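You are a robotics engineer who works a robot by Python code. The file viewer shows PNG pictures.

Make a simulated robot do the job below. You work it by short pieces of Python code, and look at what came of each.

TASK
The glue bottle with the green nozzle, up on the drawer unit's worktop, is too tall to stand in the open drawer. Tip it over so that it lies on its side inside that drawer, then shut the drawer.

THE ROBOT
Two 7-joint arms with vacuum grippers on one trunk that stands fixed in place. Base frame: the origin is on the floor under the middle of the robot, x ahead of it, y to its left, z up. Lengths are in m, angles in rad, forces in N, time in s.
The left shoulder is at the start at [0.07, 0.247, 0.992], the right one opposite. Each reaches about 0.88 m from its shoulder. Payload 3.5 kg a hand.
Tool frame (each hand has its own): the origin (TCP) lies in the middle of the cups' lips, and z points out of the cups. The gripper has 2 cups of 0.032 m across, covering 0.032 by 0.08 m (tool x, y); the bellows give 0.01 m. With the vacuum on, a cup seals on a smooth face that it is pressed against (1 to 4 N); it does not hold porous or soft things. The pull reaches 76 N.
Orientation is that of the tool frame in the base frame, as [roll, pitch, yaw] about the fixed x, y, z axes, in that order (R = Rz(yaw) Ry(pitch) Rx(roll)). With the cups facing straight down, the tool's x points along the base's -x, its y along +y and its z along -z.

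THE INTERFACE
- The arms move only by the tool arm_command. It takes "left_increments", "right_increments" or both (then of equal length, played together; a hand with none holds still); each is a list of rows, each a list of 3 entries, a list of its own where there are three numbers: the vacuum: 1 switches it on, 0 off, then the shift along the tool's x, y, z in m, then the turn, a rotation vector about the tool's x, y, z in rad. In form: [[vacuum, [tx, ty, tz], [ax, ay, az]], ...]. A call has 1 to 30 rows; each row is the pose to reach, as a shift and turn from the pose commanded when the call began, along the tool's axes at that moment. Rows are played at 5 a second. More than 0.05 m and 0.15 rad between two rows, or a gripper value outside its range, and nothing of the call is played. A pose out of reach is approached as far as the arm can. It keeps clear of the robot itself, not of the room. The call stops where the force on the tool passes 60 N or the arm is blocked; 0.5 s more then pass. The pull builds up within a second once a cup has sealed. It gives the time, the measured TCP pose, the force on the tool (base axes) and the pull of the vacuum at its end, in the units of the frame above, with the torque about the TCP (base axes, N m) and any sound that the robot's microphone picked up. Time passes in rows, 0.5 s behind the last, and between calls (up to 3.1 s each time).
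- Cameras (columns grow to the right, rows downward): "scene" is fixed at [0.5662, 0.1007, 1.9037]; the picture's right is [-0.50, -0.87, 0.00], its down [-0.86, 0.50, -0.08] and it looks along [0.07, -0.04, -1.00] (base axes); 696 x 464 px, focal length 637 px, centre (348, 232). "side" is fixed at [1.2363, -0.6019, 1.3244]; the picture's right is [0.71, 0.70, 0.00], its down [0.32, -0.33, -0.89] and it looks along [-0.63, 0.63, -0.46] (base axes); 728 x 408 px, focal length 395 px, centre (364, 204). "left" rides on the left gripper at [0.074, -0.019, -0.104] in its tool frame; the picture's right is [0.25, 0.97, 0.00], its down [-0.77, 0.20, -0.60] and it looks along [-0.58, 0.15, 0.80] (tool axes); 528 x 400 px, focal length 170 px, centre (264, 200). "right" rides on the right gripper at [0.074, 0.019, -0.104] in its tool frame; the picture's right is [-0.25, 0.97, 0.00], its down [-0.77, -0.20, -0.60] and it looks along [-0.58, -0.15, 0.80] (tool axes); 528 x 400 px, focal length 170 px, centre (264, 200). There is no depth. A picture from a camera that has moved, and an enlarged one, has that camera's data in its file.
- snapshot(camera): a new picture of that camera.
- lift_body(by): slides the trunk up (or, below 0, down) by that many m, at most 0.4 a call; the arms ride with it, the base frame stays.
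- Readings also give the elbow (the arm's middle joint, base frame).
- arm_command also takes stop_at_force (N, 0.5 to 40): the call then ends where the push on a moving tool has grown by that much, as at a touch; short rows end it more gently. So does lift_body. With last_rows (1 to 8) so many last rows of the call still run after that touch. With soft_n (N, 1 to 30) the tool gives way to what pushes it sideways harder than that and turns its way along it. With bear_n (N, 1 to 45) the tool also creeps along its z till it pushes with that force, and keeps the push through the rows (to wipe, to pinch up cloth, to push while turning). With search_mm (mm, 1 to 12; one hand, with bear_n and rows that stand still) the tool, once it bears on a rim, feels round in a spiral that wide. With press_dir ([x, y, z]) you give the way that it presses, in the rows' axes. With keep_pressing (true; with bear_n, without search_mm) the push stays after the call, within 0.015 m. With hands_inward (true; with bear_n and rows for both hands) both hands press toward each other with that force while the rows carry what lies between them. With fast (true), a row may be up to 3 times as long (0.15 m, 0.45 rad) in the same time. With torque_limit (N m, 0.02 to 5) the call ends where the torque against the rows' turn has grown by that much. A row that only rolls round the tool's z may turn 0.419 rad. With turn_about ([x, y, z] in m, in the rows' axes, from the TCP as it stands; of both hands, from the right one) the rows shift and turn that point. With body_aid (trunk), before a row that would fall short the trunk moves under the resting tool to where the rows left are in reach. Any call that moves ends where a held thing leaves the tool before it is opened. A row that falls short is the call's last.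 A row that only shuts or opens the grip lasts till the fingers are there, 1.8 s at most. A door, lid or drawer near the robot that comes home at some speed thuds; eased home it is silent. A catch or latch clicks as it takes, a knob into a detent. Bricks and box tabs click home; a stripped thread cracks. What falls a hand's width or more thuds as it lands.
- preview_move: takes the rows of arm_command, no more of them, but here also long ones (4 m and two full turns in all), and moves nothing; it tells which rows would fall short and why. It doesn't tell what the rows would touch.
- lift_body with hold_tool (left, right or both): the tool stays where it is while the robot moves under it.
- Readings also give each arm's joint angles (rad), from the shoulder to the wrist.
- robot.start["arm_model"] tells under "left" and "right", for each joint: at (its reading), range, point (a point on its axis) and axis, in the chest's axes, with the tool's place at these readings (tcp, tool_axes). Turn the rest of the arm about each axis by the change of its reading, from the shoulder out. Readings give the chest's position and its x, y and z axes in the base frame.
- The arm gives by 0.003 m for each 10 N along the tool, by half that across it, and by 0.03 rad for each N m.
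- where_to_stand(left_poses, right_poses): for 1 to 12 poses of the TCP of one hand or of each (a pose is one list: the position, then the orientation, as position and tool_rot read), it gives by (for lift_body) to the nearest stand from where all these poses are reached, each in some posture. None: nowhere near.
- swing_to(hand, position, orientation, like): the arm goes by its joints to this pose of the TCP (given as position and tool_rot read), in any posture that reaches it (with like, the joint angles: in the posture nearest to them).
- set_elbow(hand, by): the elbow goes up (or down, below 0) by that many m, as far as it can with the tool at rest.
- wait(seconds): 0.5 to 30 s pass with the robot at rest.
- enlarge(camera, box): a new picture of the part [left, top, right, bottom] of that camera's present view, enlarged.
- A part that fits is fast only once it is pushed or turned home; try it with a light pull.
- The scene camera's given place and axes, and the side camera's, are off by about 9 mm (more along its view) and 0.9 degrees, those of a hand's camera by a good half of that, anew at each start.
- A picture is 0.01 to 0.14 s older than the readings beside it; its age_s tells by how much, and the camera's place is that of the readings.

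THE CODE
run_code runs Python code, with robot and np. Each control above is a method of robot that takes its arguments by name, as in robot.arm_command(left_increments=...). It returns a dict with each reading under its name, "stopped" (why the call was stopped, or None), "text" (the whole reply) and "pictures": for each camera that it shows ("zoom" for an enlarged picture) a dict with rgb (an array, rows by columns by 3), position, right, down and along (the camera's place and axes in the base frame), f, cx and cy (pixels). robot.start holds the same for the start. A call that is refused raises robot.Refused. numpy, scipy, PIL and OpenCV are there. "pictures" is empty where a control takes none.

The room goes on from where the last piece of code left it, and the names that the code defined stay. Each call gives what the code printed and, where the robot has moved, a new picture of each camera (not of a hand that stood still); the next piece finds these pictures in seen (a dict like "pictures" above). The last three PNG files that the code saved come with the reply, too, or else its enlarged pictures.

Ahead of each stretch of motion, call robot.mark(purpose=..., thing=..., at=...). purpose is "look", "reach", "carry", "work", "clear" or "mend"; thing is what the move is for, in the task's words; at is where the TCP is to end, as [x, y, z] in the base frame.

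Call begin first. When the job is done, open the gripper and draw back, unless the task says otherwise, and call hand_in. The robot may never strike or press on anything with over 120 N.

Request:
begin()

```text
The code runs in /workdir/runs/start0.
time_s: 0.0
left_position: [0.5152, 0.3572, 1.1935]
left_tool_rot: [3.142, -0.001, 3.141]
left_contact_force: [0.4, 0.3, 0.0]
left_moment: [0.04, 0.0, -0.03]
left_pull: 0.1
left_joint angles: [2.864, 0.105, -0.253, 1.192, -0.323, -1.66, 0.049]
left_elbow: [0.1939, 0.2908, 1.3261]
right_position: [0.5819, -0.1891, 1.1337]
right_tool_rot: [-3.141, 0.0, -3.141]
right_contact_force: [0.3, 0.1, -0.5]
right_moment: [0.0, -0.01, -0.02]
right_pull: 0.1
right_joint angles: [2.639, -0.113, 0.178, 1.044, 0.785, -1.59, -0.574]
right_elbow: [0.2667, -0.1997, 1.2854]
trunk travel left (down, up): [-0.488, 0.352]
chest position: [0.0013, 0.0002, 0.9918]
chest axes: [[1.0, 0.0, -0.0001], [0.0, 1.0, -0.0001], [0.0001, 0.0001, 1.0]]
at 0 s; pictures: scene, right, left, side
```

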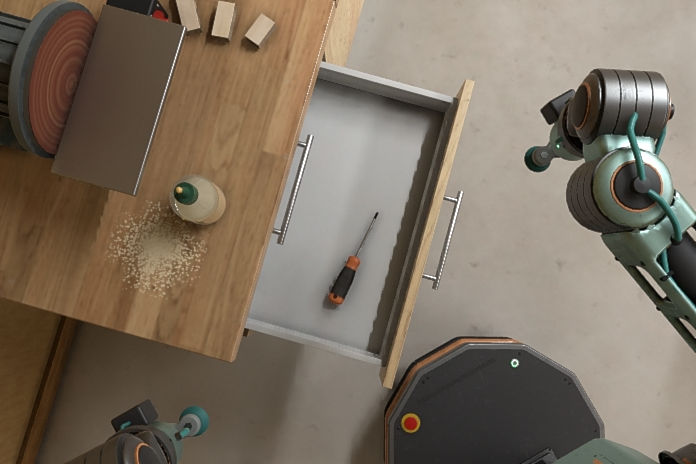

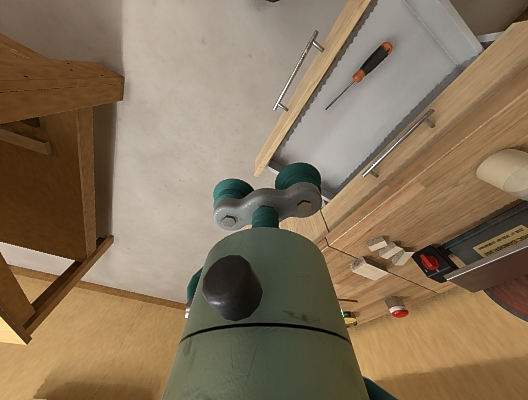

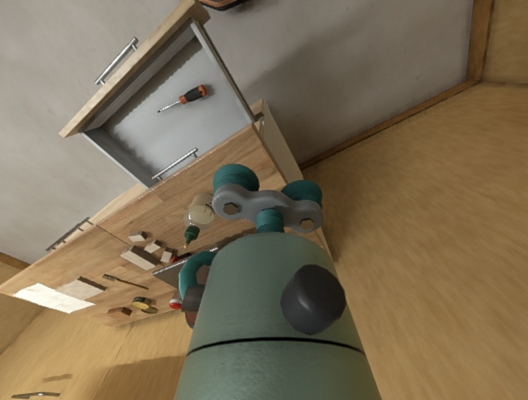

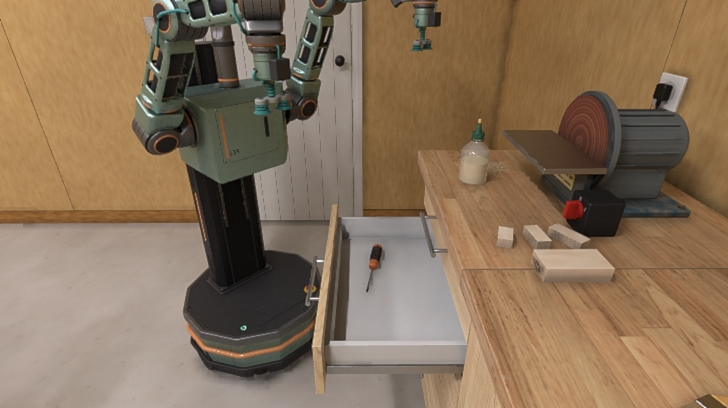

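```python
import json
print({k:(v if k not in('pictures','text') else '') for k,v in robot.start.items()})
for c,p in robot.start['pictures'].items():
    print(c,{k:v for k,v in p.items() if k!='rgb'})
z1=robot.enlarge(camera='side',box=[430,105,520,195])
z2=robot.enlarge(camera='scene',box=[150,155,250,245])
z3=robot.enlarge(camera='side',box=[290,185,500,408])
for z in (z1,z2,z3):
    print({k:(v if k!='rgb' else v.shape) for k,v in z['pictures']['zoom'].items()})
```

```text
{'stopped': None, 'text': '', 'time_s': 0.0, 'left_position': [0.5152, 0.3572, 1.1935], 'left_tool_rot': [3.142, -0.001, 3.141], 'left_contact_force': [0.4, 0.3, 0.0], 'left_moment': [0.04, 0.0, -0.03], 'left_pull': 0.1, 'left_joint angles': [2.864, 0.105, -0.253, 1.192, -0.323, -1.66, 0.049], 'left_elbow': [0.1939, 0.2908, 1.3261], 'right_position': [0.5819, -0.1891, 1.1337], 'right_tool_rot': [-3.141, 0.0, -3.141], 'right_contact_force': [0.3, 0.1, -0.5], 'right_moment': [0.0, -0.01, -0.02], 'right_pull': 0.1, 'right_joint angles': [2.639, -0.113, 0.178, 1.044, 0.785, -1.59, -0.574], 'right_elbow': [0.2667, -0.1997, 1.2854], 'trunk travel left (down, up)': [-0.488, 0.352], 'chest position': [0.0013, 0.0002, 0.9918], 'chest axes': [[1.0, 0.0, -0.0001], [0.0, 1.0, -0.0001], [0.0001, 0.0001, 1.0]], 'pictures': '', 'arm_model': {'left': {'at': [2.86443, 0.10437, -0.25342, 1.19136, -0.32219, -1.66033, 0.04887], 'range': [[-1.15192, 2.96706], [-0.40143, 2.56563], [-2.56563, 2.56563], [0.03491, 2.51327], [-1.46608, 1.46608], [-2.00713, 2.00713], [-3.00197, 3.00197]], 'point': [[0.0699, 0.1741, 0.0001], [0.0699, 0.2466, 0.0001], [0.099, 0.2578, 0.1026], [0.1958, 0.2916, 0.3328], [0.4385, 0.3609, 0.3856], [0.5158, 0.3571, 0.3925], [0.5158, 0.3571, 0.3375]], 'axis': [[0.0, -1.0, -0.0001], [-0.9619, 0.0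, 0.2735], [-0.2721, -0.1042, -0.9566], [-0.2687, 0.9628, -0.0284], [-0.0896, 0.0044, 0.996], [-0.0489, -0.9988, 0.0], [-0.0002, 0.0, 1.0]], 'slides': [False, False, False, False, False, False, False], 'tcp': [0.5159, 0.3571, 0.2025], 'tool_axes': [[-1.0, 0.0, -0.0002], [0.0, 1.0, 0.0], [0.0002, 0.0, -1.0]]}, 'right': {'at': [2.63929, -0.11414, 0.17733, 1.04301, 0.78487, -1.59052, -0.57439], 'range': [[-1.15192, 2.96706], [-0.40143, 2.56563], [-2.56563, 2.56563], [0.03491, 2.51327], [-1.46608, 1.46608], [-2.00713, 2.00713], [-3.00197, 3.00197]], 'point': [[0.0699, -0.1743, 0.0001], [0.0699, -0.2468, 0.0001], [0.1211, -0.2346, 0.0934], [0.2672, -0.2007, 0.2959], [0.5171, -0.1469, 0.3306], [0.5823, -0.1891, 0.3321], [0.5823, -0.1891, 0.2771]], 'axis': [[0.0, -1.0, -0.0001], [0.8765, 0.0, -0.4814], [0.4782, 0.1138, 0.8708], [-0.2086, 0.9779, -0.0132], [0.0166, -0.01, -0.9998], [-0.5435, -0.8394, -0.0006], [0.0, 0.0007, -1.0]], 'slides': [False, False, False, False, False, False, False], 'tcp': [0.5823, -0.189, 0.1421], 'tool_axes': [[-1.0, 0.0001, 0.0], [0.0001, 1.0, 0.0007], [0.0, 0.0007, -1.0]]}}}
scene {'position': array([0.5662, 0.1007, 1.9037]), 'right': array([-0.4993, -0.8664,  0.    ]), 'down': array([-0.8639,  0.4979, -0.0762]), 'along': array([ 0.0661, -0.0381, -0.9971]), 'f': 637.4, 'cx': 348.0, 'cy': 232.0, 'age_s': 0.1}
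right {'position': array([ 0.5101, -0.1689,  1.2372]), 'right': array([ 2.532e-01,  9.674e-01, -5.000e-04]), 'down': array([ 0.7713, -0.2015,  0.6038]), 'along': array([ 0.584 , -0.1533, -0.7971]), 'f': 169.5, 'cx': 264.0, 'cy': 200.0, 'age_s': 0.087}
left {'position': array([0.442 , 0.337 , 1.2998]), 'right': array([-2.551e-01,  9.669e-01, -1.000e-04]), 'down': array([0.7701, 0.2032, 0.6047]), 'along': array([ 0.5847,  0.1543, -0.7965]), 'f': 169.5, 'cx': 264.0, 'cy': 200.0, 'age_s': 0.079}
side {'position': array([ 1.2363, -0.6019,  1.3244]), 'right': array([0.7098, 0.7044, 0.    ]), 'down': array([ 0.323 , -0.3255, -0.8886]), 'along': array([-0.626 ,  0.6308, -0.4586]), 'f': 395.1, 'cx': 364.0, 'cy': 204.0, 'age_s': 0.082}
{'position': array([ 1.2363, -0.6019,  1.3244]), 'right': array([0.7098, 0.7044, 0.    ]), 'down': array([ 0.323 , -0.3255, -0.8886]), 'along': array([-0.626 ,  0.6308, -0.4586]), 'f': 1791.1, 'cx': -139.2, 'cy': 448.8, 'age_s': 0.082, 'rgb': (408, 728, 3)}
{'position': array([0.5662, 0.1007, 1.9037]), 'right': array([-0.4993, -0.8664,  0.    ]), 'down': array([-0.8639,  0.4979, -0.0762]), 'along': array([ 0.0661, -0.0381, -0.9971]), 'f': 3286.2, 'cx': 1111.0, 'cy': 397.0, 'age_s': 0.1, 'rgb': (464, 696, 3)}
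{'position': array([ 1.2363, -0.6019,  1.3244]), 'right': array([0.7098, 0.7044, 0.    ]), 'down': array([ 0.323 , -0.3255, -0.8886]), 'along': array([-0.626 ,  0.6308, -0.4586]), 'f': 722.9, 'cx': 307.3, 'cy': 34.8, 'age_s': 0.082, 'rgb': (408, 728, 3)}
at 0 s; pictures: 002_zoom.png, 003_zoom.png, 004_zoom.png
```

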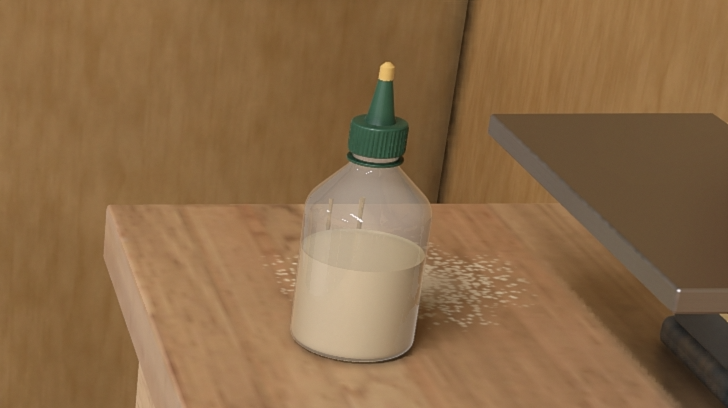

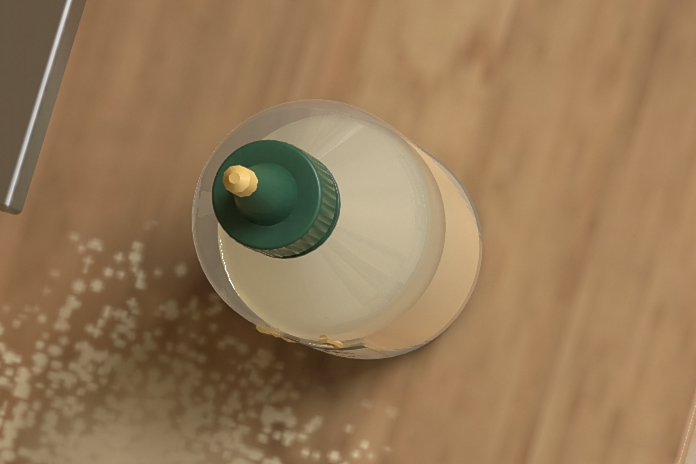

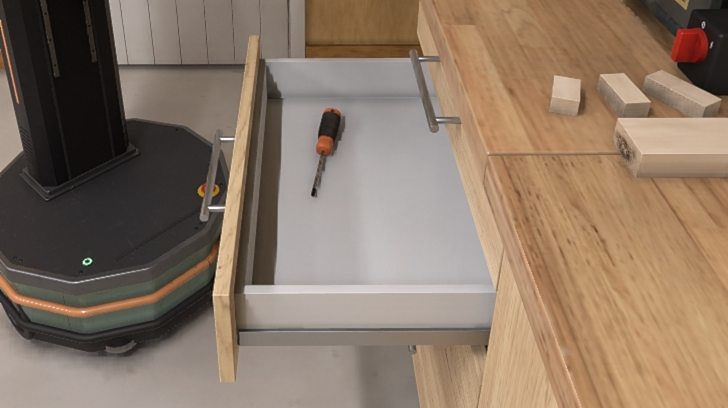

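```python
from scipy.spatial.transform import Rotation as Rot
from PIL import Image, ImageDraw
def ray(p,u,v):
    d=np.array(p['along'])+np.array(p['right'])*(u-p['cx'])/p['f']+np.array(p['down'])*(v-p['cy'])/p['f']
    return np.array(p['position'],float), d/np.linalg.norm(d)
def proj(p,X):
    d=np.array(X)-np.array(p['position']); z=d@p['along']
    return np.array([p['cx']+p['f']*(d@p['right'])/z, p['cy']+p['f']*(d@p['down'])/z])
def tri(*obs):
    A=np.zeros((3,3));b=np.zeros(3);rs=[]
    for p,u,v in obs:
        o,d=ray(p,u,v);M=np.eye(3)-np.outer(d,d);A+=M;b+=M@o;rs.append((o,M))
    X=np.linalg.solve(A,b)
    return X,[round(float(np.linalg.norm(M@(X-o))),4) for o,M in rs]
def onz(p,u,v,z):
    o,d=ray(p,u,v);return o+d*(z-o[2])/d[2]
np.set_printoptions(precision=4,suppress=True)
Z1,Z2,Z3=[z['pictures']['zoom'] for z in (z1,z2,z3)]
S=robot.start['pictures']
print('tip',tri((Z1,388,63),(Z2,235,178)))
Z4=robot.enlarge(camera='scene',box=[290,45,500,185])['pictures']['zoom']
Z5=robot.enlarge(camera='scene',box=[215,255,425,395])['pictures']['zoom']
Z6=robot.enlarge(camera='scene',box=[260,120,500,300])['pictures']['zoom']
```

```text
tip (array([0.7835, 0.2359, 1.0763]), [0.0036, 0.0036])
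at 0 s; pictures: 005_zoom.png, 006_zoom.png, 007_zoom.png
```

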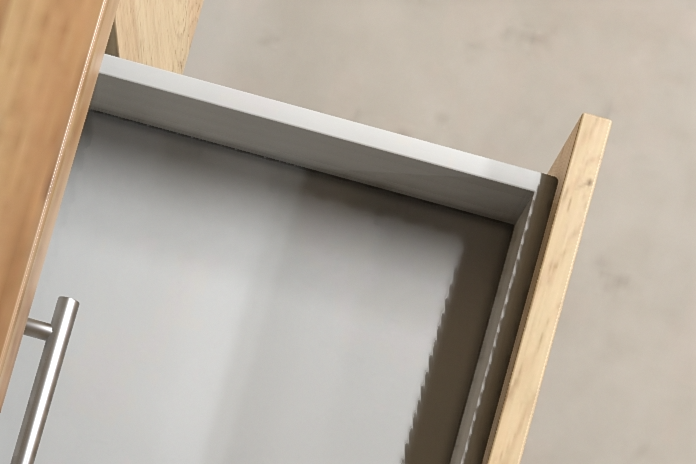

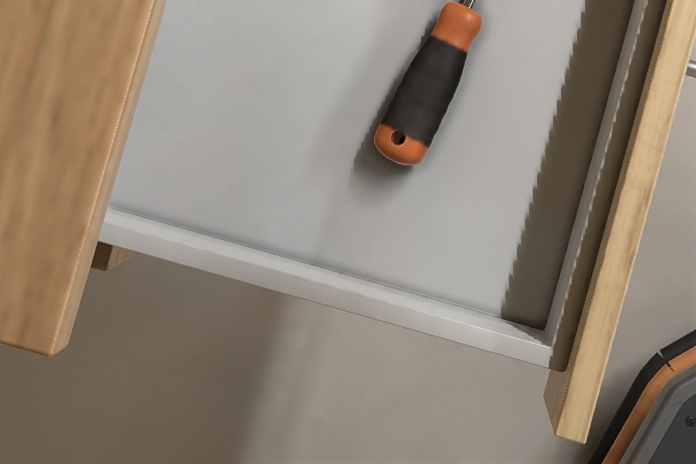

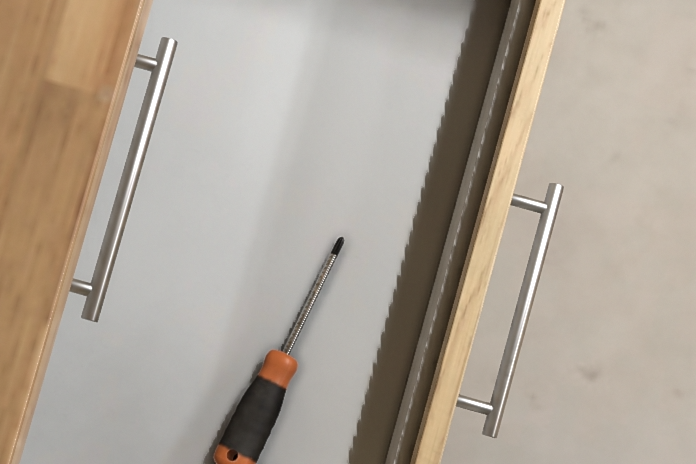

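```python
Z7=robot.enlarge(camera='side',box=[300,195,460,285])['pictures']['zoom']
Z8=robot.enlarge(camera='side',box=[290,285,500,403])['pictures']['zoom']
Z9=robot.enlarge(camera='side',box=[230,10,470,145])['pictures']['zoom']
```

```text
at 0 s; pictures: 008_zoom.png, 009_zoom.png, 010_zoom.png
```

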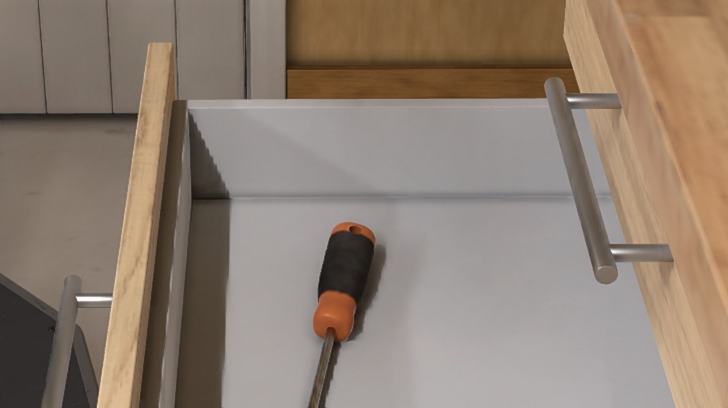

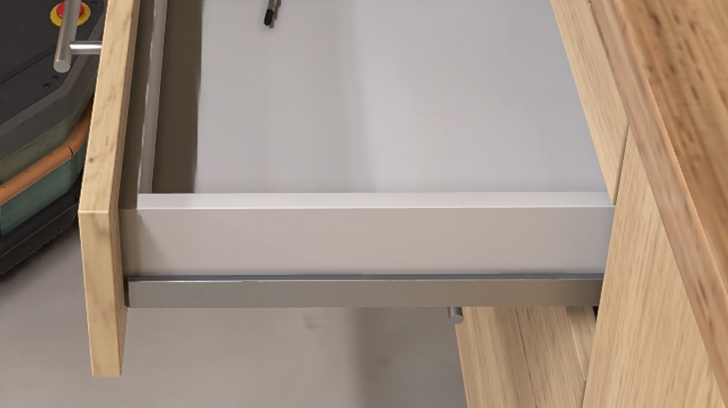

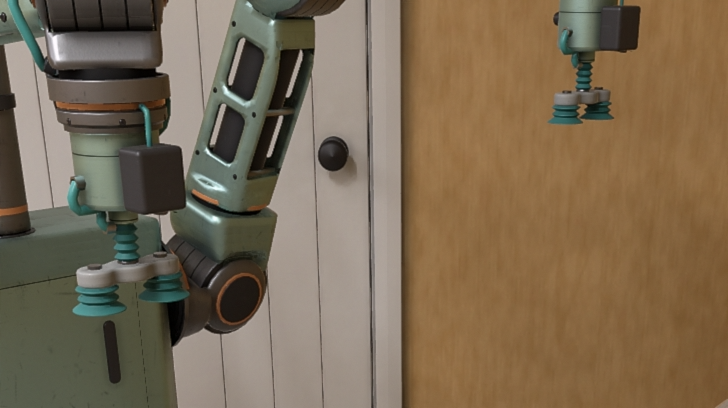

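```python
pts={
'front top outer near(-y)':((Z4,611,120),(Z8,79,211)),
'front top inner near':((Z4,583,113),(Z8,109,212)),
'front top outer far':((Z5,586,443),(Z7,149,43)),
'front top inner far':((Z5,556,436),(Z7,172,43)),
'upper handle near':((Z6,169,39),(Z7,606,273)),
'upper handle far':((Z6,89,320),(Z7,553,84)),
'handle near':((Z6,556,185),(Z8,62,66)),
'handle far':((Z6,489,436),(Z7,73,282)),
'screw tip':((Z6,342,238),(Z8,268,23)),
'screw hole':((Z5,399,137),(Z7,355,229)),
'floor corner far':((Z5,544,329),(Z7,192,199)),
'side top inner near':((Z4,535,192),(Z8,153,194)),
'worktop corner':((Z5,50,355),(Z1,108,206)),
'tip':((Z1,388,63),(Z2,235,178)),
}
P={}
for k,o in pts.items():
    X,e=tri(*o);P[k]=X;print(k,X,e)
for X in ([0.5819,-0.2131,1.1337],[0.5819,-0.1651,1.1337],[0.5152,0.3332,1.1935],[0.5152,0.3812,1.1935]):
    print(proj(Z9,X),proj(S['scene'],X))
Z10=robot.enlarge(camera='scene',box=[505,120,605,190])['pictures']['zoom']
Z11=robot.enlarge(camera='scene',box=[135,390,235,460])['pictures']['zoom']
for X in ([0.5819,-0.2131,1.1337],[0.5819,-0.1651,1.1337]): print(proj(Z10,X))
for X in ([0.5152,0.3332,1.1935],[0.5152,0.3812,1.1935]): print(proj(Z11,X))
```

```text
front top outer near(-y) [ 0.775  -0.2859  0.7345] [0.0061, 0.0061]
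front top inner near [ 0.7867 -0.2744  0.7338] [0.0063, 0.0063]
front top outer far [0.3608 0.1313 0.7361] [0.0031, 0.0031]
front top inner far [0.3721 0.1435 0.7357] [0.0029, 0.0029]
upper handle near [0.8213 0.0335 0.8098] [0.0043, 0.0043]
upper handle far [0.6822 0.1736 0.8096] [0.0036, 0.0036]
handle near [ 0.6099 -0.1733  0.6652] [0.0051, 0.0051]
handle far [ 0.4711 -0.0337  0.6658] [0.0039, 0.0039]
screw tip [ 0.6585 -0.015   0.6383] [0.0053, 0.0053]
screw hole [0.5551 0.1394 0.6638] [0.0038, 0.0038]
floor corner far [0.4126 0.1219 0.6319] [0.0032, 0.0032]
side top inner near [ 0.7689 -0.2332  0.704 ] [0.0105, 0.0105]
worktop corner [0.5507 0.3197 0.9198] [0.0025, 0.0025]
tip [0.7835 0.2359 1.0763] [0.0036, 0.0036]
[ 99.6821 315.3151] [563.5557 141.2751]
[163.9523 301.788 ] [530.031  160.6188]
[565.5216 129.8547] [186.8219 427.9503]
[596.9405 125.5809] [148.2062 450.4141]
[404.7427 141.0166]
[182.5191 269.2393]
[360.1071 251.5858]
[104.1375 400.4902]
at 0 s; pictures: 011_zoom.png, 012_zoom.png
```

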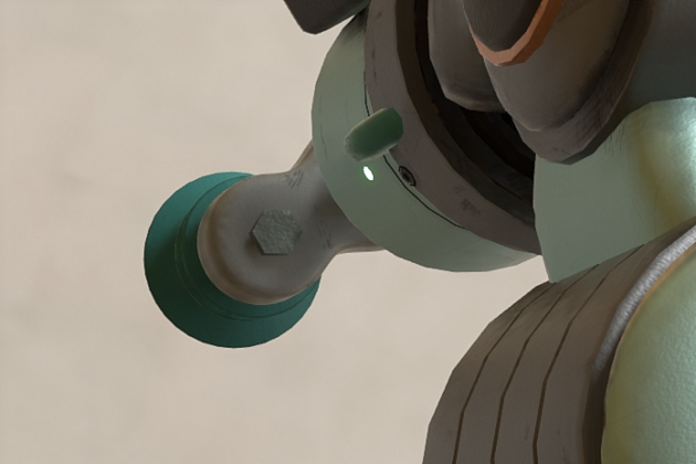

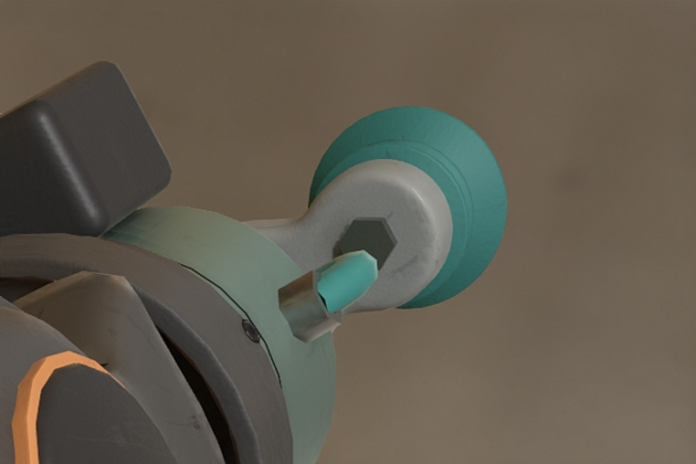

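```python
ZR1=robot.enlarge(camera='right',box=[240,0,480,185])['pictures']['zoom']
ZL1=robot.enlarge(camera='left',box=[45,0,245,150])['pictures']['zoom']
ZL2=robot.enlarge(camera='left',box=[120,135,280,255])['pictures']['zoom']
for z in (ZR1,ZL1,ZL2):
    print(z['rgb'].shape,z['f'],z['position'])
    print({k:proj(z,X).round() .tolist() for k,X in P.items()})
```

```text
(400, 528, 3) 366.5 [ 0.5101 -0.1689  1.2372]
{'front top outer near(-y)': [27.0, 384.0], 'front top inner near': [36.0, 388.0], 'front top outer far': [405.0, -226.0], 'front top inner far': [418.0, -206.0], 'upper handle near': [261.0, 389.0], 'upper handle far': [410.0, 249.0], 'handle near': [72.0, 242.0], 'handle far': [164.0, 74.0], 'screw tip': [183.0, 244.0], 'screw hole': [317.0, 118.0], 'floor corner far': [304.0, -48.0], 'side top inner near': [59.0, 364.0], 'worktop corner': [934.0, -38.0], 'tip': [804.0, 485.0]}
(400, 528, 3) 447.5 [0.442  0.337  1.2998]
{'front top outer near(-y)': [18.0, 355.0], 'front top inner near': [34.0, 367.0], 'front top outer far': [363.0, -11.0], 'front top inner far': [378.0, 15.0], 'upper handle near': [269.0, 476.0], 'upper handle far': [384.0, 400.0], 'handle near': [121.0, 223.0], 'handle far': [226.0, 108.0], 'screw tip': [283.0, 300.0], 'screw hole': [397.0, 249.0], 'floor corner far': [392.0, 91.0], 'side top inner near': [87.0, 354.0], 'worktop corner': [524.0, 344.0], 'tip': [350.0, 661.0]}
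(400, 528, 3) 559.3 [0.442  0.337  1.2998]
{'front top outer near(-y)': [-225.0, 0.0], 'front top inner near': [-205.0, 15.0], 'front top outer far': [206.0, -457.0], 'front top inner far': [225.0, -425.0], 'upper handle near': [89.0, 151.0], 'upper handle far': [233.0, 56.0], 'handle near': [-96.0, -165.0], 'handle far': [35.0, -309.0], 'screw tip': [106.0, -68.0], 'screw hole': [248.0, -132.0], 'floor corner far': [242.0, -330.0], 'side top inner near': [-139.0, -1.0], 'worktop corner': [407.0, -14.0], 'tip': [190.0, 382.0]}
at 0 s; pictures: 013_zoom.png, 014_zoom.png, 015_zoom.png
```

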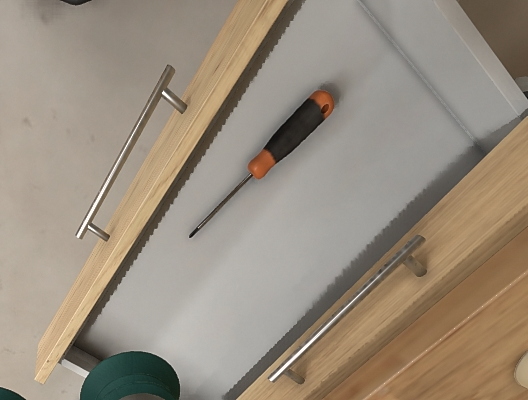

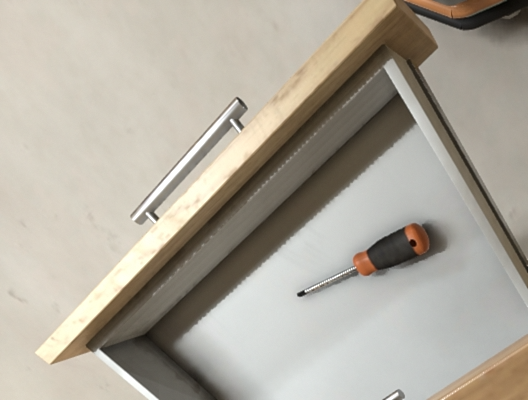

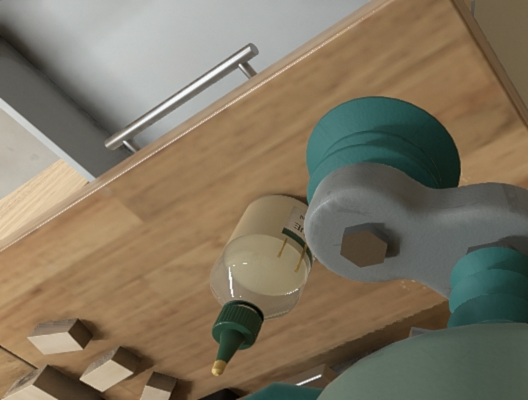

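```python
from scipy.optimize import least_squares
obs={k:[] for k in pts}
camof={id(z):'side' for z in (Z1,Z3,Z7,Z8,Z9,S['side'])}
camof.update({id(z):'scene' for z in (Z2,Z4,Z5,Z6,Z10,Z11,S['scene'])})
camof.update({id(ZR1):'right',id(S['right']):'right',id(ZL1):'left',id(ZL2):'left',id(S['left']):'left'})
for k,o in pts.items(): obs[k]=list(o)
del obs['side top inner near']
obs['front top outer near(-y)']+=[(ZR1,35,379),(ZL1,35,352)]
obs['front top inner near']+=[(ZR1,44,384),(ZL1,51,364)]
obs['upper handle near']+=[(ZR1,271,379),(ZL2,109,144)]
obs['upper handle far']+=[(ZR1,421,239),(ZL2,255,49)]
obs['handle near']+=[(ZR1,79,237),(ZL1,135,219)]
obs['handle far']+=[(ZR1,171,66),(ZL1,242,102)]
obs['screw tip']+=[(ZR1,189,237),(ZL1,297,295)]
obs['screw hole']+=[(ZR1,325,107),(ZL1,412,243)]
obs['tip']+=[(ZL2,217,373)]
known=[(Z10,233,260,[0.5819,-0.1651,1.1337]),(Z11,408,208,[0.5152,0.3332,1.1935]),
(Z9,99,311,[0.5819,-0.2131,1.1337]),(Z9,163.5,296,[0.5819,-0.1651,1.1337]),(Z9,565,122,[0.5152,0.3332,1.1935]),(Z9,597,118,[0.5152,0.3812,1.1935])]
cams=['scene','side','right','left']
def corr(p,c):
    R=Rot.from_rotvec(c[3:]).as_matrix();q=dict(p)
    q['position']=np.array(p['position'])+c[:3]
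    for a in('right','down','along'): q[a]=R@np.array(p[a])
    return q
keys=list(obs)
def res(x):
    C={c:x[6*i:6*i+6] for i,c in enumerate(cams)};r=[]
    X={k:x[24+3*i:27+3*i] for i,k in enumerate(keys)}
    for k in keys:
        for p,u,v in obs[k]:
            r+=list((proj(corr(p,C[camof[id(p)]]),X[k])-[u,v])/max(1.2,p['f']*0.0009))
    for p,u,v,Y in known:
        r+=list((proj(corr(p,C[camof[id(p)]]),Y)-[u,v])/max(1.2,p['f']*0.0012))
    for c in cams:
        s=1 if c in('scene','side') else .55
        r+=list(C[c][:3]/(0.006*s))+list(C[c][3:]/(0.0095*s))
    for a,b in (('front top outer near(-y)','front top outer far'),('front top inner near','front top inner far'),('upper handle near','upper handle far'),('handle near','handle far')):
        r.append((X[a][2]-X[b][2])/0.001)
    return np.array(r)
x0=np.r_[np.zeros(24),np.concatenate([P[k] for k in keys])]
sol=least_squares(res,x0)
print(sol.cost,len(sol.fun)-len(x0))
CC={c:sol.x[6*i:6*i+6] for i,c in enumerate(cams)}
for c in cams: print(c,CC[c])
cov=np.linalg.inv(sol.jac.T@sol.jac);sd=np.sqrt(np.diag(cov))
Q={k:sol.x[24+3*i:27+3*i] for i,k in enumerate(keys)}
for i,k in enumerate(keys): print(k,Q[k],sd[24+3*i:27+3*i])
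print(np.round(sol.fun,1))
```

```text
8.064476330559762 63
scene [0.0046 0.0038 0.0034 0.0073 0.0059 0.0104]
side [ 0.0011  0.0008  0.0003 -0.006  -0.0013  0.0003]
right [-0.0007 -0.0028 -0.0004 -0.0027  0.0001 -0.0042]
left [ 0.0012 -0.002  -0.0011 -0.0007 -0.0027 -0.001 ]
front top outer near(-y) [ 0.7743 -0.2796  0.7228] [0.0018 0.0014 0.002 ]
front top inner near [ 0.7863 -0.2678  0.722 ] [0.0018 0.0014 0.002 ]
front top outer far [0.3528 0.14   0.7227] [0.002  0.0016 0.0021]
front top inner far [0.364  0.1525 0.722 ] [0.002  0.0017 0.0021]
upper handle near [0.8191 0.0446 0.7973] [0.0015 0.0013 0.0016]
upper handle far [0.6783 0.1858 0.797 ] [0.0014 0.0013 0.0016]
handle near [ 0.6071 -0.1674  0.6528] [0.0018 0.0014 0.0022]
handle far [ 0.4653 -0.0266  0.6525] [0.0018 0.0015 0.0022]
screw tip [ 0.6546 -0.0061  0.6231] [0.0018 0.0015 0.0023]
screw hole [0.5486 0.1504 0.6482] [0.0018 0.0016 0.0023]
floor corner far [0.4044 0.1314 0.616 ] [0.0022 0.0019 0.0029]
worktop corner [0.5447 0.3326 0.9083] [0.0013 0.0014 0.0018]
tip [0.7815 0.2479 1.0688] [0.001  0.001  0.0013]
[ 0.1  0.2  0.3  0.1 -0.3  0.1 -0.2 -0.1 -0.3 -0.1  0.2  0.1 -0.1 -0.3
 -0.4 -0.3 -0.2 -0.1 -0.2 -0.  -0.1  0.  -0.1  0.1  0.3  0.6 -0.2  0.1
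 -0.4  0.9  0.6  0.2 -0.3  0.   0.6 -0.1 -0.1 -0.8 -0.9  0.   0.3 -0.3
  0.  -0.1 -0.6 -0.2  0.8  0.   0.3  0.2  0.1 -0.2  0.3  0.2 -0.2  0.2
 -0.3 -0.4 -0.7  0.1  0.7 -0.4  0.1  0.3  0.   0.2 -0.1 -0.1  0.   0.5
  0.1 -0.2  0.1  0.   0.1  0.   0.3  0.1  0.4 -0.  -0.2 -0.1 -0.2 -0.2
  0.  -0.1 -0.  -0.3 -0.1 -0.1 -0.1 -0.5 -0.2  0.3  0.2  0.4 -0.2  0.1
  0.8  0.6  0.6  0.8  0.6  1.1  0.2  0.1  0.1 -0.6 -0.1  0.  -0.2 -0.9
 -0.1 -0.5  0.  -0.8  0.4 -0.6 -0.3 -0.1 -0.5 -0.2  0.  -0.   0.3  0.3]
at 0 s; pictures: none, as the robot has not moved
```

```python
def cz(p,cam=None): return corr(p,CC[cam or camof[id(p)]])
d=Q['front top outer far']-Q['front top outer near(-y)'];ang=np.arctan2(d[1],d[0])-np.pi/2;print(np.degrees(ang))
U=np.array([np.cos(ang),np.sin(ang),0]);W=np.array([-np.sin(ang),np.cos(ang),0]);ZZ=np.array([0,0,1.])
B=np.c_[U,W,ZZ]
def D(X): return B.T@np.array(X)
def G(u,w,z): return B@np.array([u,w,z])
for k in keys: print(k,D(Q[k]))
print('near side top inner',D(tri((cz(Z4),535,192),(cz(Z8),153,194))[0]),tri((cz(Z4),535,192),(cz(Z8),153,194))[1])
print('near side top outer front',D(tri((cz(Z4),557,177),(cz(Z8),119,210))[0]),tri((cz(Z4),557,177),(cz(Z8),119,210))[1])
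print('far side top outer front',D(tri((cz(Z5),565,371),(cz(Z7),174,100),(cz(ZL1),383,45))[0]))
print('near floor corner',D(tri((cz(Z4),514,226),(cz(ZL1),146,334))[0]))
for nm,z,u,v,h in (('wt edge',Z4,103,10,.908),('wt edge',Z4,2,350,.908),('wt edge',Z5,158,2,.908),('handle end',Z5,398,165,.635),('handle L',Z5,374,140,.635),('handle R',Z5,428,152,.635),('neck',Z5,462,4,.635)):
    print(nm,D(onz(cz(z),u,v,h)))
X,e=tri((cz(Z2),18,213),(cz(Z1),492,116));print('sander table corner',D(X),e)
X,e=tri((cz(S['scene']),185,27),(cz(Z1),679,290));print('sander table corner2',D(X),e)
print('shoulders',D([0.07,0.247,0.992]),D([0.07,-0.247,0.992]))
print('tcp',D(robot.start['left_position']),D(robot.start['right_position']))
def overlay(p,curves,name,sc=2):
    im=Image.fromarray(p['rgb']).resize((p['rgb'].shape[1]*sc,p['rgb'].shape[0]*sc),Image.LANCZOS);dr=ImageDraw.Draw(im)
    for c in curves:
        dr.line([tuple(proj(p,X)*sc) for X in c],fill=(255,0,0),width=1)
    im.save(name)
def circ(c,r,a=np.array([1.,0,0]),b=np.array([0,1.,0])):
    return [np.array(c)+r*(np.cos(t)*a+np.sin(t)*b) for t in np.linspace(0,2*np.pi,60)]
bx,by=Q['tip'][:2]
cur=[circ([bx,by,z],r) for z,r in ((0.908,0.0345),(0.96,0.0345),(0.99,0.0345),(1.02,0.015),(1.037,0.015))]
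overlay(cz(Z1),cur,'o1.png');overlay(cz(Z2),cur,'o2.png');overlay(cz(ZL2),cur,'o3.png')
```

```text
45.12891097041793
front top outer near(-y) [ 0.3481 -0.746   0.7228]
front top inner near [ 0.365  -0.7462  0.722 ]
front top outer far [ 0.3481 -0.1513  0.7227]
front top inner far [ 0.3649 -0.1504  0.722 ]
upper handle near [ 0.6095 -0.549   0.7973]
upper handle far [ 0.6102 -0.3497  0.797 ]
handle near [ 0.3097 -0.5483  0.6528]
handle far [ 0.3094 -0.3485  0.6525]
screw tip [ 0.4575 -0.4682  0.6231]
screw hole [ 0.4936 -0.2827  0.6482]
floor corner far [ 0.3785 -0.1938  0.616 ]
worktop corner [ 0.62   -0.1513  0.9083]
tip [ 0.727  -0.379   1.0688]
near side top inner [ 0.3813 -0.7039  0.6914] [0.0045, 0.0045]
near side top outer front [ 0.3665 -0.7162  0.6911] [0.0001, 0.0001]
far side top outer front [ 0.3669 -0.1826  0.6929]
near floor corner [ 0.3784 -0.7038  0.6143]
wt edge [ 0.6188 -0.6684  0.908 ]
wt edge [ 0.6204 -0.4954  0.908 ]
wt edge [ 0.6172 -0.3236  0.908 ]
handle end [ 0.49   -0.2663  0.635 ]
handle L [ 0.5079 -0.2768  0.635 ]
handle R [ 0.4748 -0.2786  0.635 ]
neck [ 0.4788 -0.3694  0.635 ]
sander table corner [ 0.7927 -0.3568  1.0327] [0.0017, 0.0017]
sander table corner2 [ 0.7939 -0.6042  1.0337] [0.0004, 0.0004]
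shoulders [0.2244 0.1247 0.992 ] [-0.1257 -0.2239  0.992 ]
tcp [ 0.6166 -0.1131  1.1935] [ 0.2765 -0.5458  1.1337]
at 0 s; pictures: o1.png, o2.png, o3.png
```

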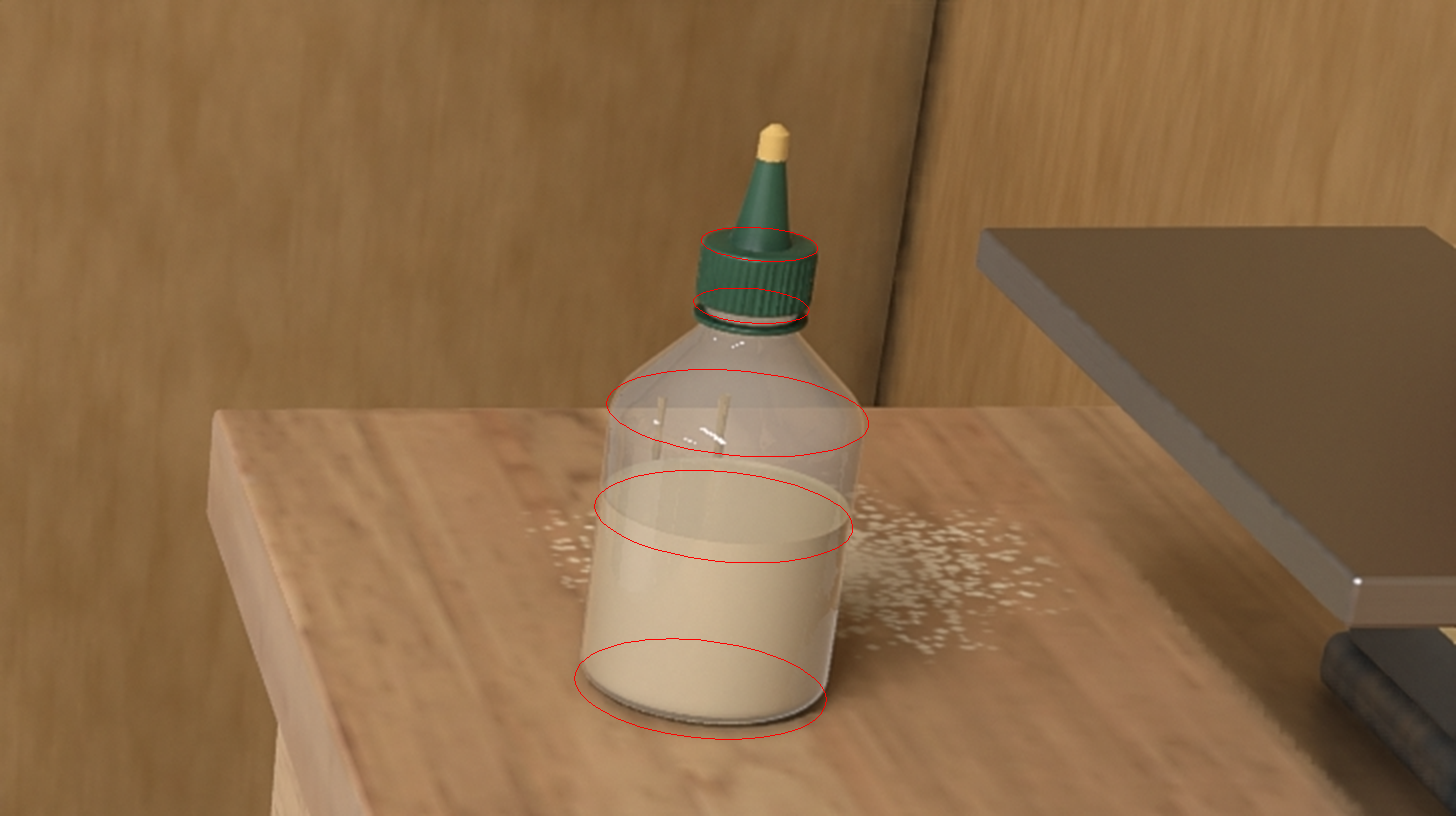

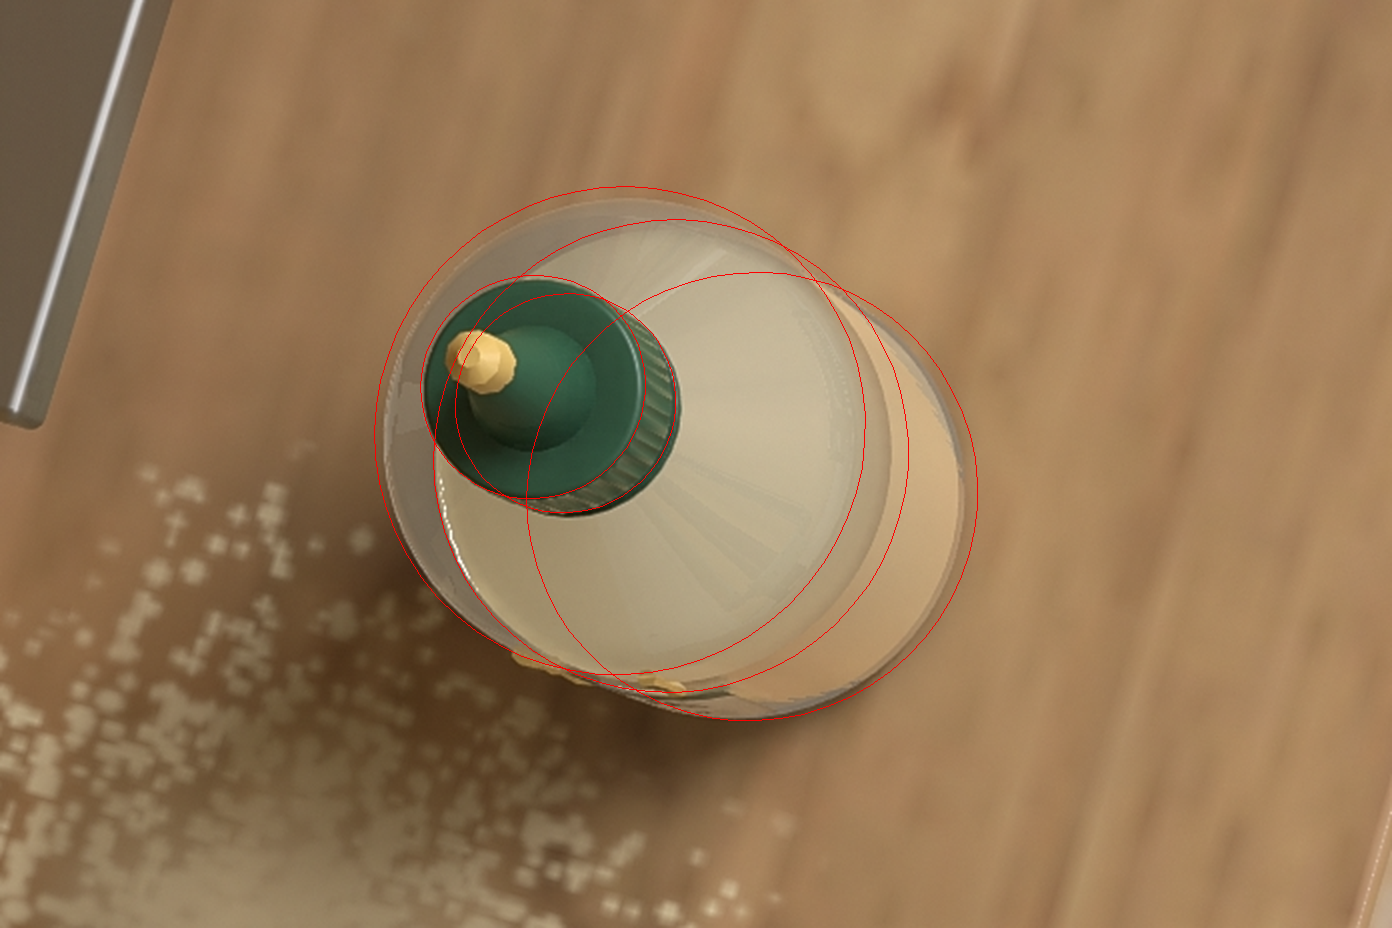

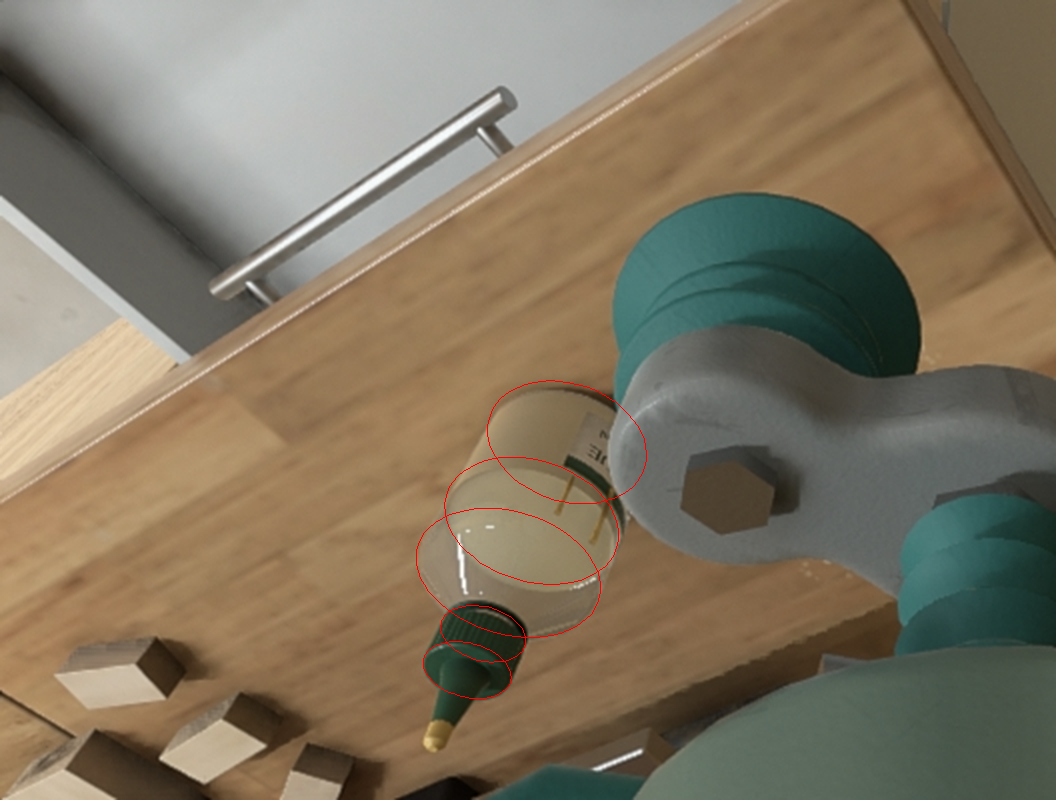

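```python
from scipy.spatial.transform import Slerp
last=robot.start
def pose(r=None,h='right'):
    r=r or last
    return np.array(r[h+'_position']),Rot.from_euler('xyz',r[h+'_tool_rot'])
def rows(poses,vac,p0=None,R0=None):
    if p0 is None: p0,R0=pose()
    vs=vac if hasattr(vac,'__len__') else [vac]*len(poses)
    return [[int(v),R0.inv().apply(p-p0).tolist(),(R0.inv()*R).as_rotvec().tolist()] for v,(p,R) in zip(vs,poses)]
def bez(cp,t):
    cp=[np.array(c,float) for c in cp]
    while len(cp)>1: cp=[a*(1-t)+b*t for a,b in zip(cp[:-1],cp[1:])]
    return cp[0]
def ease(t): t=np.clip(t,0,1);return t*t*(3-2*t)
def steps(ps,p0,R0):
    a=[(p0,R0)]+ps
    return max(np.linalg.norm(b[0]-c[0]) for b,c in zip(a[:-1],a[1:])),max((b[1].inv()*c[1]).magnitude() for b,c in zip(a[:-1],a[1:]))
def sl(R0,R1,t): return R0*Rot.from_rotvec((R0.inv()*R1).as_rotvec()*t)
def show(r):
    p,R=pose(r)
    print('stopped',r['stopped'],'t',r['time_s'],'uwz',D(p),'F',D(r['right_contact_force']),'M',D(r['right_moment']),'pull',r['right_pull'])
    print('axes(uwz cols)',(B.T@R.as_matrix()).T.round(3).tolist(),'q',r['right_joint angles'],'elbow',D(r['right_elbow']),'chest',r.get('chest position'))
Rg=Rot.from_matrix(np.c_[W,ZZ,U])
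Rp=Rot.from_rotvec(-U*np.radians(12))*Rot.from_matrix(np.c_[W,U,-ZZ])
print(B.T@Rp.as_matrix())
p0,R0=pose()
pre=G(0.655,-0.379,0.958)
N=20
path1=[(bez([p0,G(0.42,-0.45,1.07),G(0.54,-0.379,0.962),pre],ease(i/N)),sl(R0,Rg,ease(i/(N-1)))) for i in range(1,N+1)]
print(steps(path1,p0,R0))
ext=[(G(0.72,-0.379,0.954),Rg),(G(0.68,-0.379,0.99),Rg),(G(0.5,-0.45,0.98),sl(Rg,Rp,.4)),(G(0.455,-0.56,0.82),Rp),(G(0.455,-0.56,0.68),Rp)]
print(robot.preview_move(right_increments=rows(path1+ext,0))['text'])
def PL(p,R): return list(p)+list(R.as_euler('xyz'))
Rs=Rot.from_matrix(np.c_[-ZZ,W,U])
print(robot.where_to_stand(right_poses=[PL(*e) for e in ext]+[PL(G(0.33,-0.40,0.695),Rs),PL(G(0.655,-0.40,0.695),Rs)])['text'])
print(robot.where_to_stand(right_poses=[PL(G(0.33,-0.29,0.69),Rs),PL(G(0.655,-0.29,0.69),Rs)])['text'])
```

```text
[[-0.      1.      0.    ]
 [ 0.9781 -0.     -0.2079]
 [-0.2079  0.     -0.9781]]
(np.float64(0.03607571268279529), 0.1354820026374115)
every row is in reach
solution.py:74: UserWarning: Gimbal lock detected. Setting third angle to zero since it is not possible to uniquely determine all angles.
by: None
by: -0.3
at 0 s; pictures: scene, side
```

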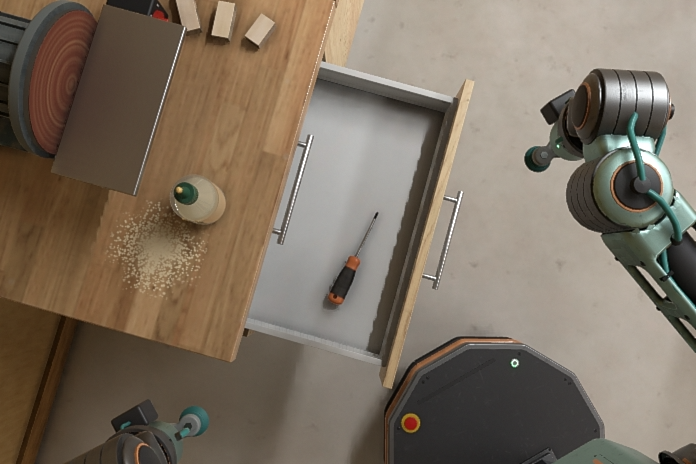

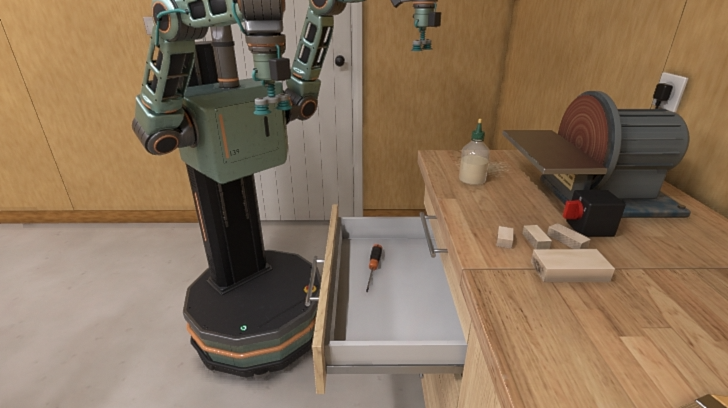

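```python
robot.mark(purpose='reach',thing='glue bottle with the green nozzle',at=G(0.696,-0.379,0.954).tolist())
last=robot.arm_command(right_increments=rows(path1,0));show(last)
cmd=path1[-1]
ZS=robot.enlarge(camera='side',box=[400,110,520,200])['pictures']['zoom']
ZC=robot.enlarge(camera='scene',box=[160,160,300,255])['pictures']['zoom']
```

```text
stopped None t 4.3 uwz [ 0.6551 -0.3797  0.9578] F [-0.4948  0.0718 -0.2   ] M [ 0.0072  0.0353 -0.03  ] pull 0.1
axes(uwz cols) [[-0.004, 1.0, -0.003], [0.0, 0.003, 1.0], [1.0, 0.004, -0.0]] q [1.641, 0.016, 1.318, 1.161, -0.141, 0.356, 0.176] elbow [ 0.1453 -0.4601  1.0091] chest [0.0013, 0.0003, 0.9919]
at 4 s; pictures: scene, right, side, 021_zoom.png, 022_zoom.png
```

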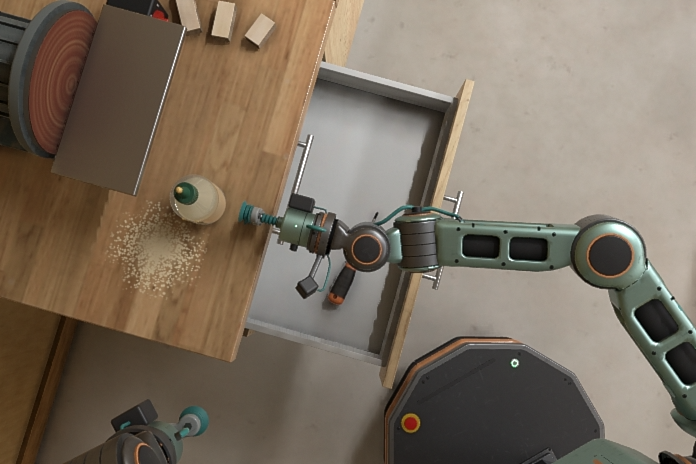

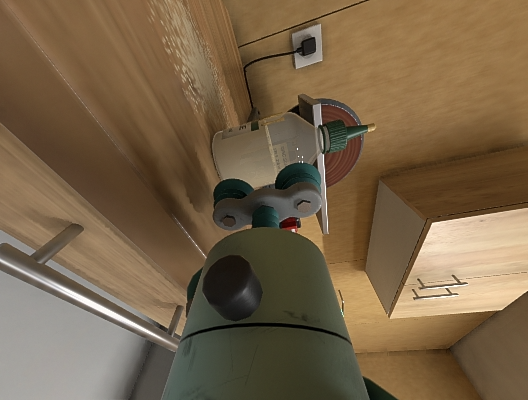

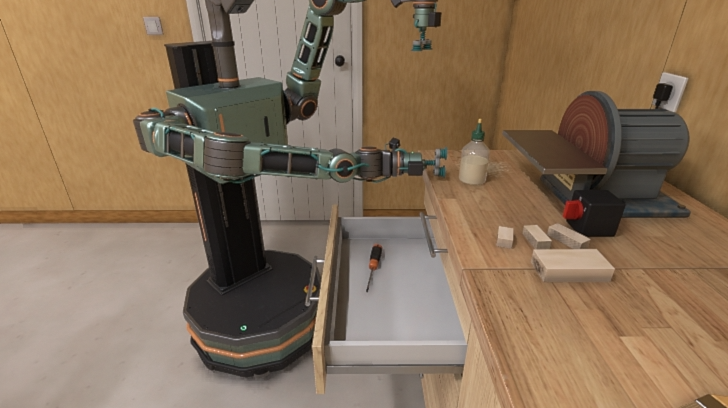

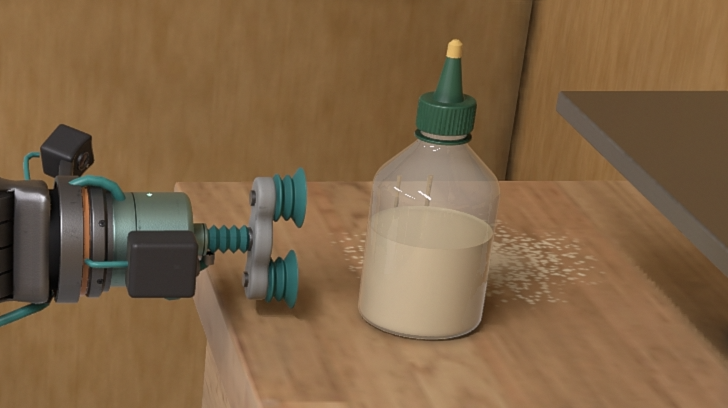

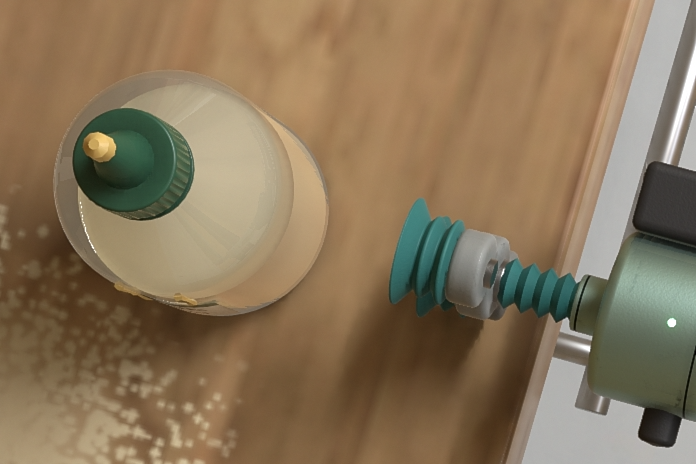

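```python
ZH=robot.enlarge(camera='right',box=[190,85,390,235])['pictures']['zoom']
p,R=pose()
M=R.as_matrix()
cups=[circ(p+M[:,1]*s*0.024,0.016,M[:,0],M[:,1]) for s in(1,-1)]
cur=[circ([bx,by,z],r) for z,r in ((0.910,0.031),(0.914,0.0335),(0.986,0.0335),(1.037,0.015))]
overlay(cz(ZS,'side'),cur+cups,'o1.png');overlay(cz(ZC,'scene'),cur+cups,'o2.png')
# hand camera correction, carried in tool frame
R_s=pose(robot.start)[1]
def hz(z,R):
    T=R*R_s.inv();c=CC['right'];return corr(z,np.r_[T.apply(c[:3]),T.apply(c[3:])])
overlay(hz(ZH,R),cur+cups,'o3.png')
```

```text
at 4 s; pictures: o1.png, o2.png, o3.png
```

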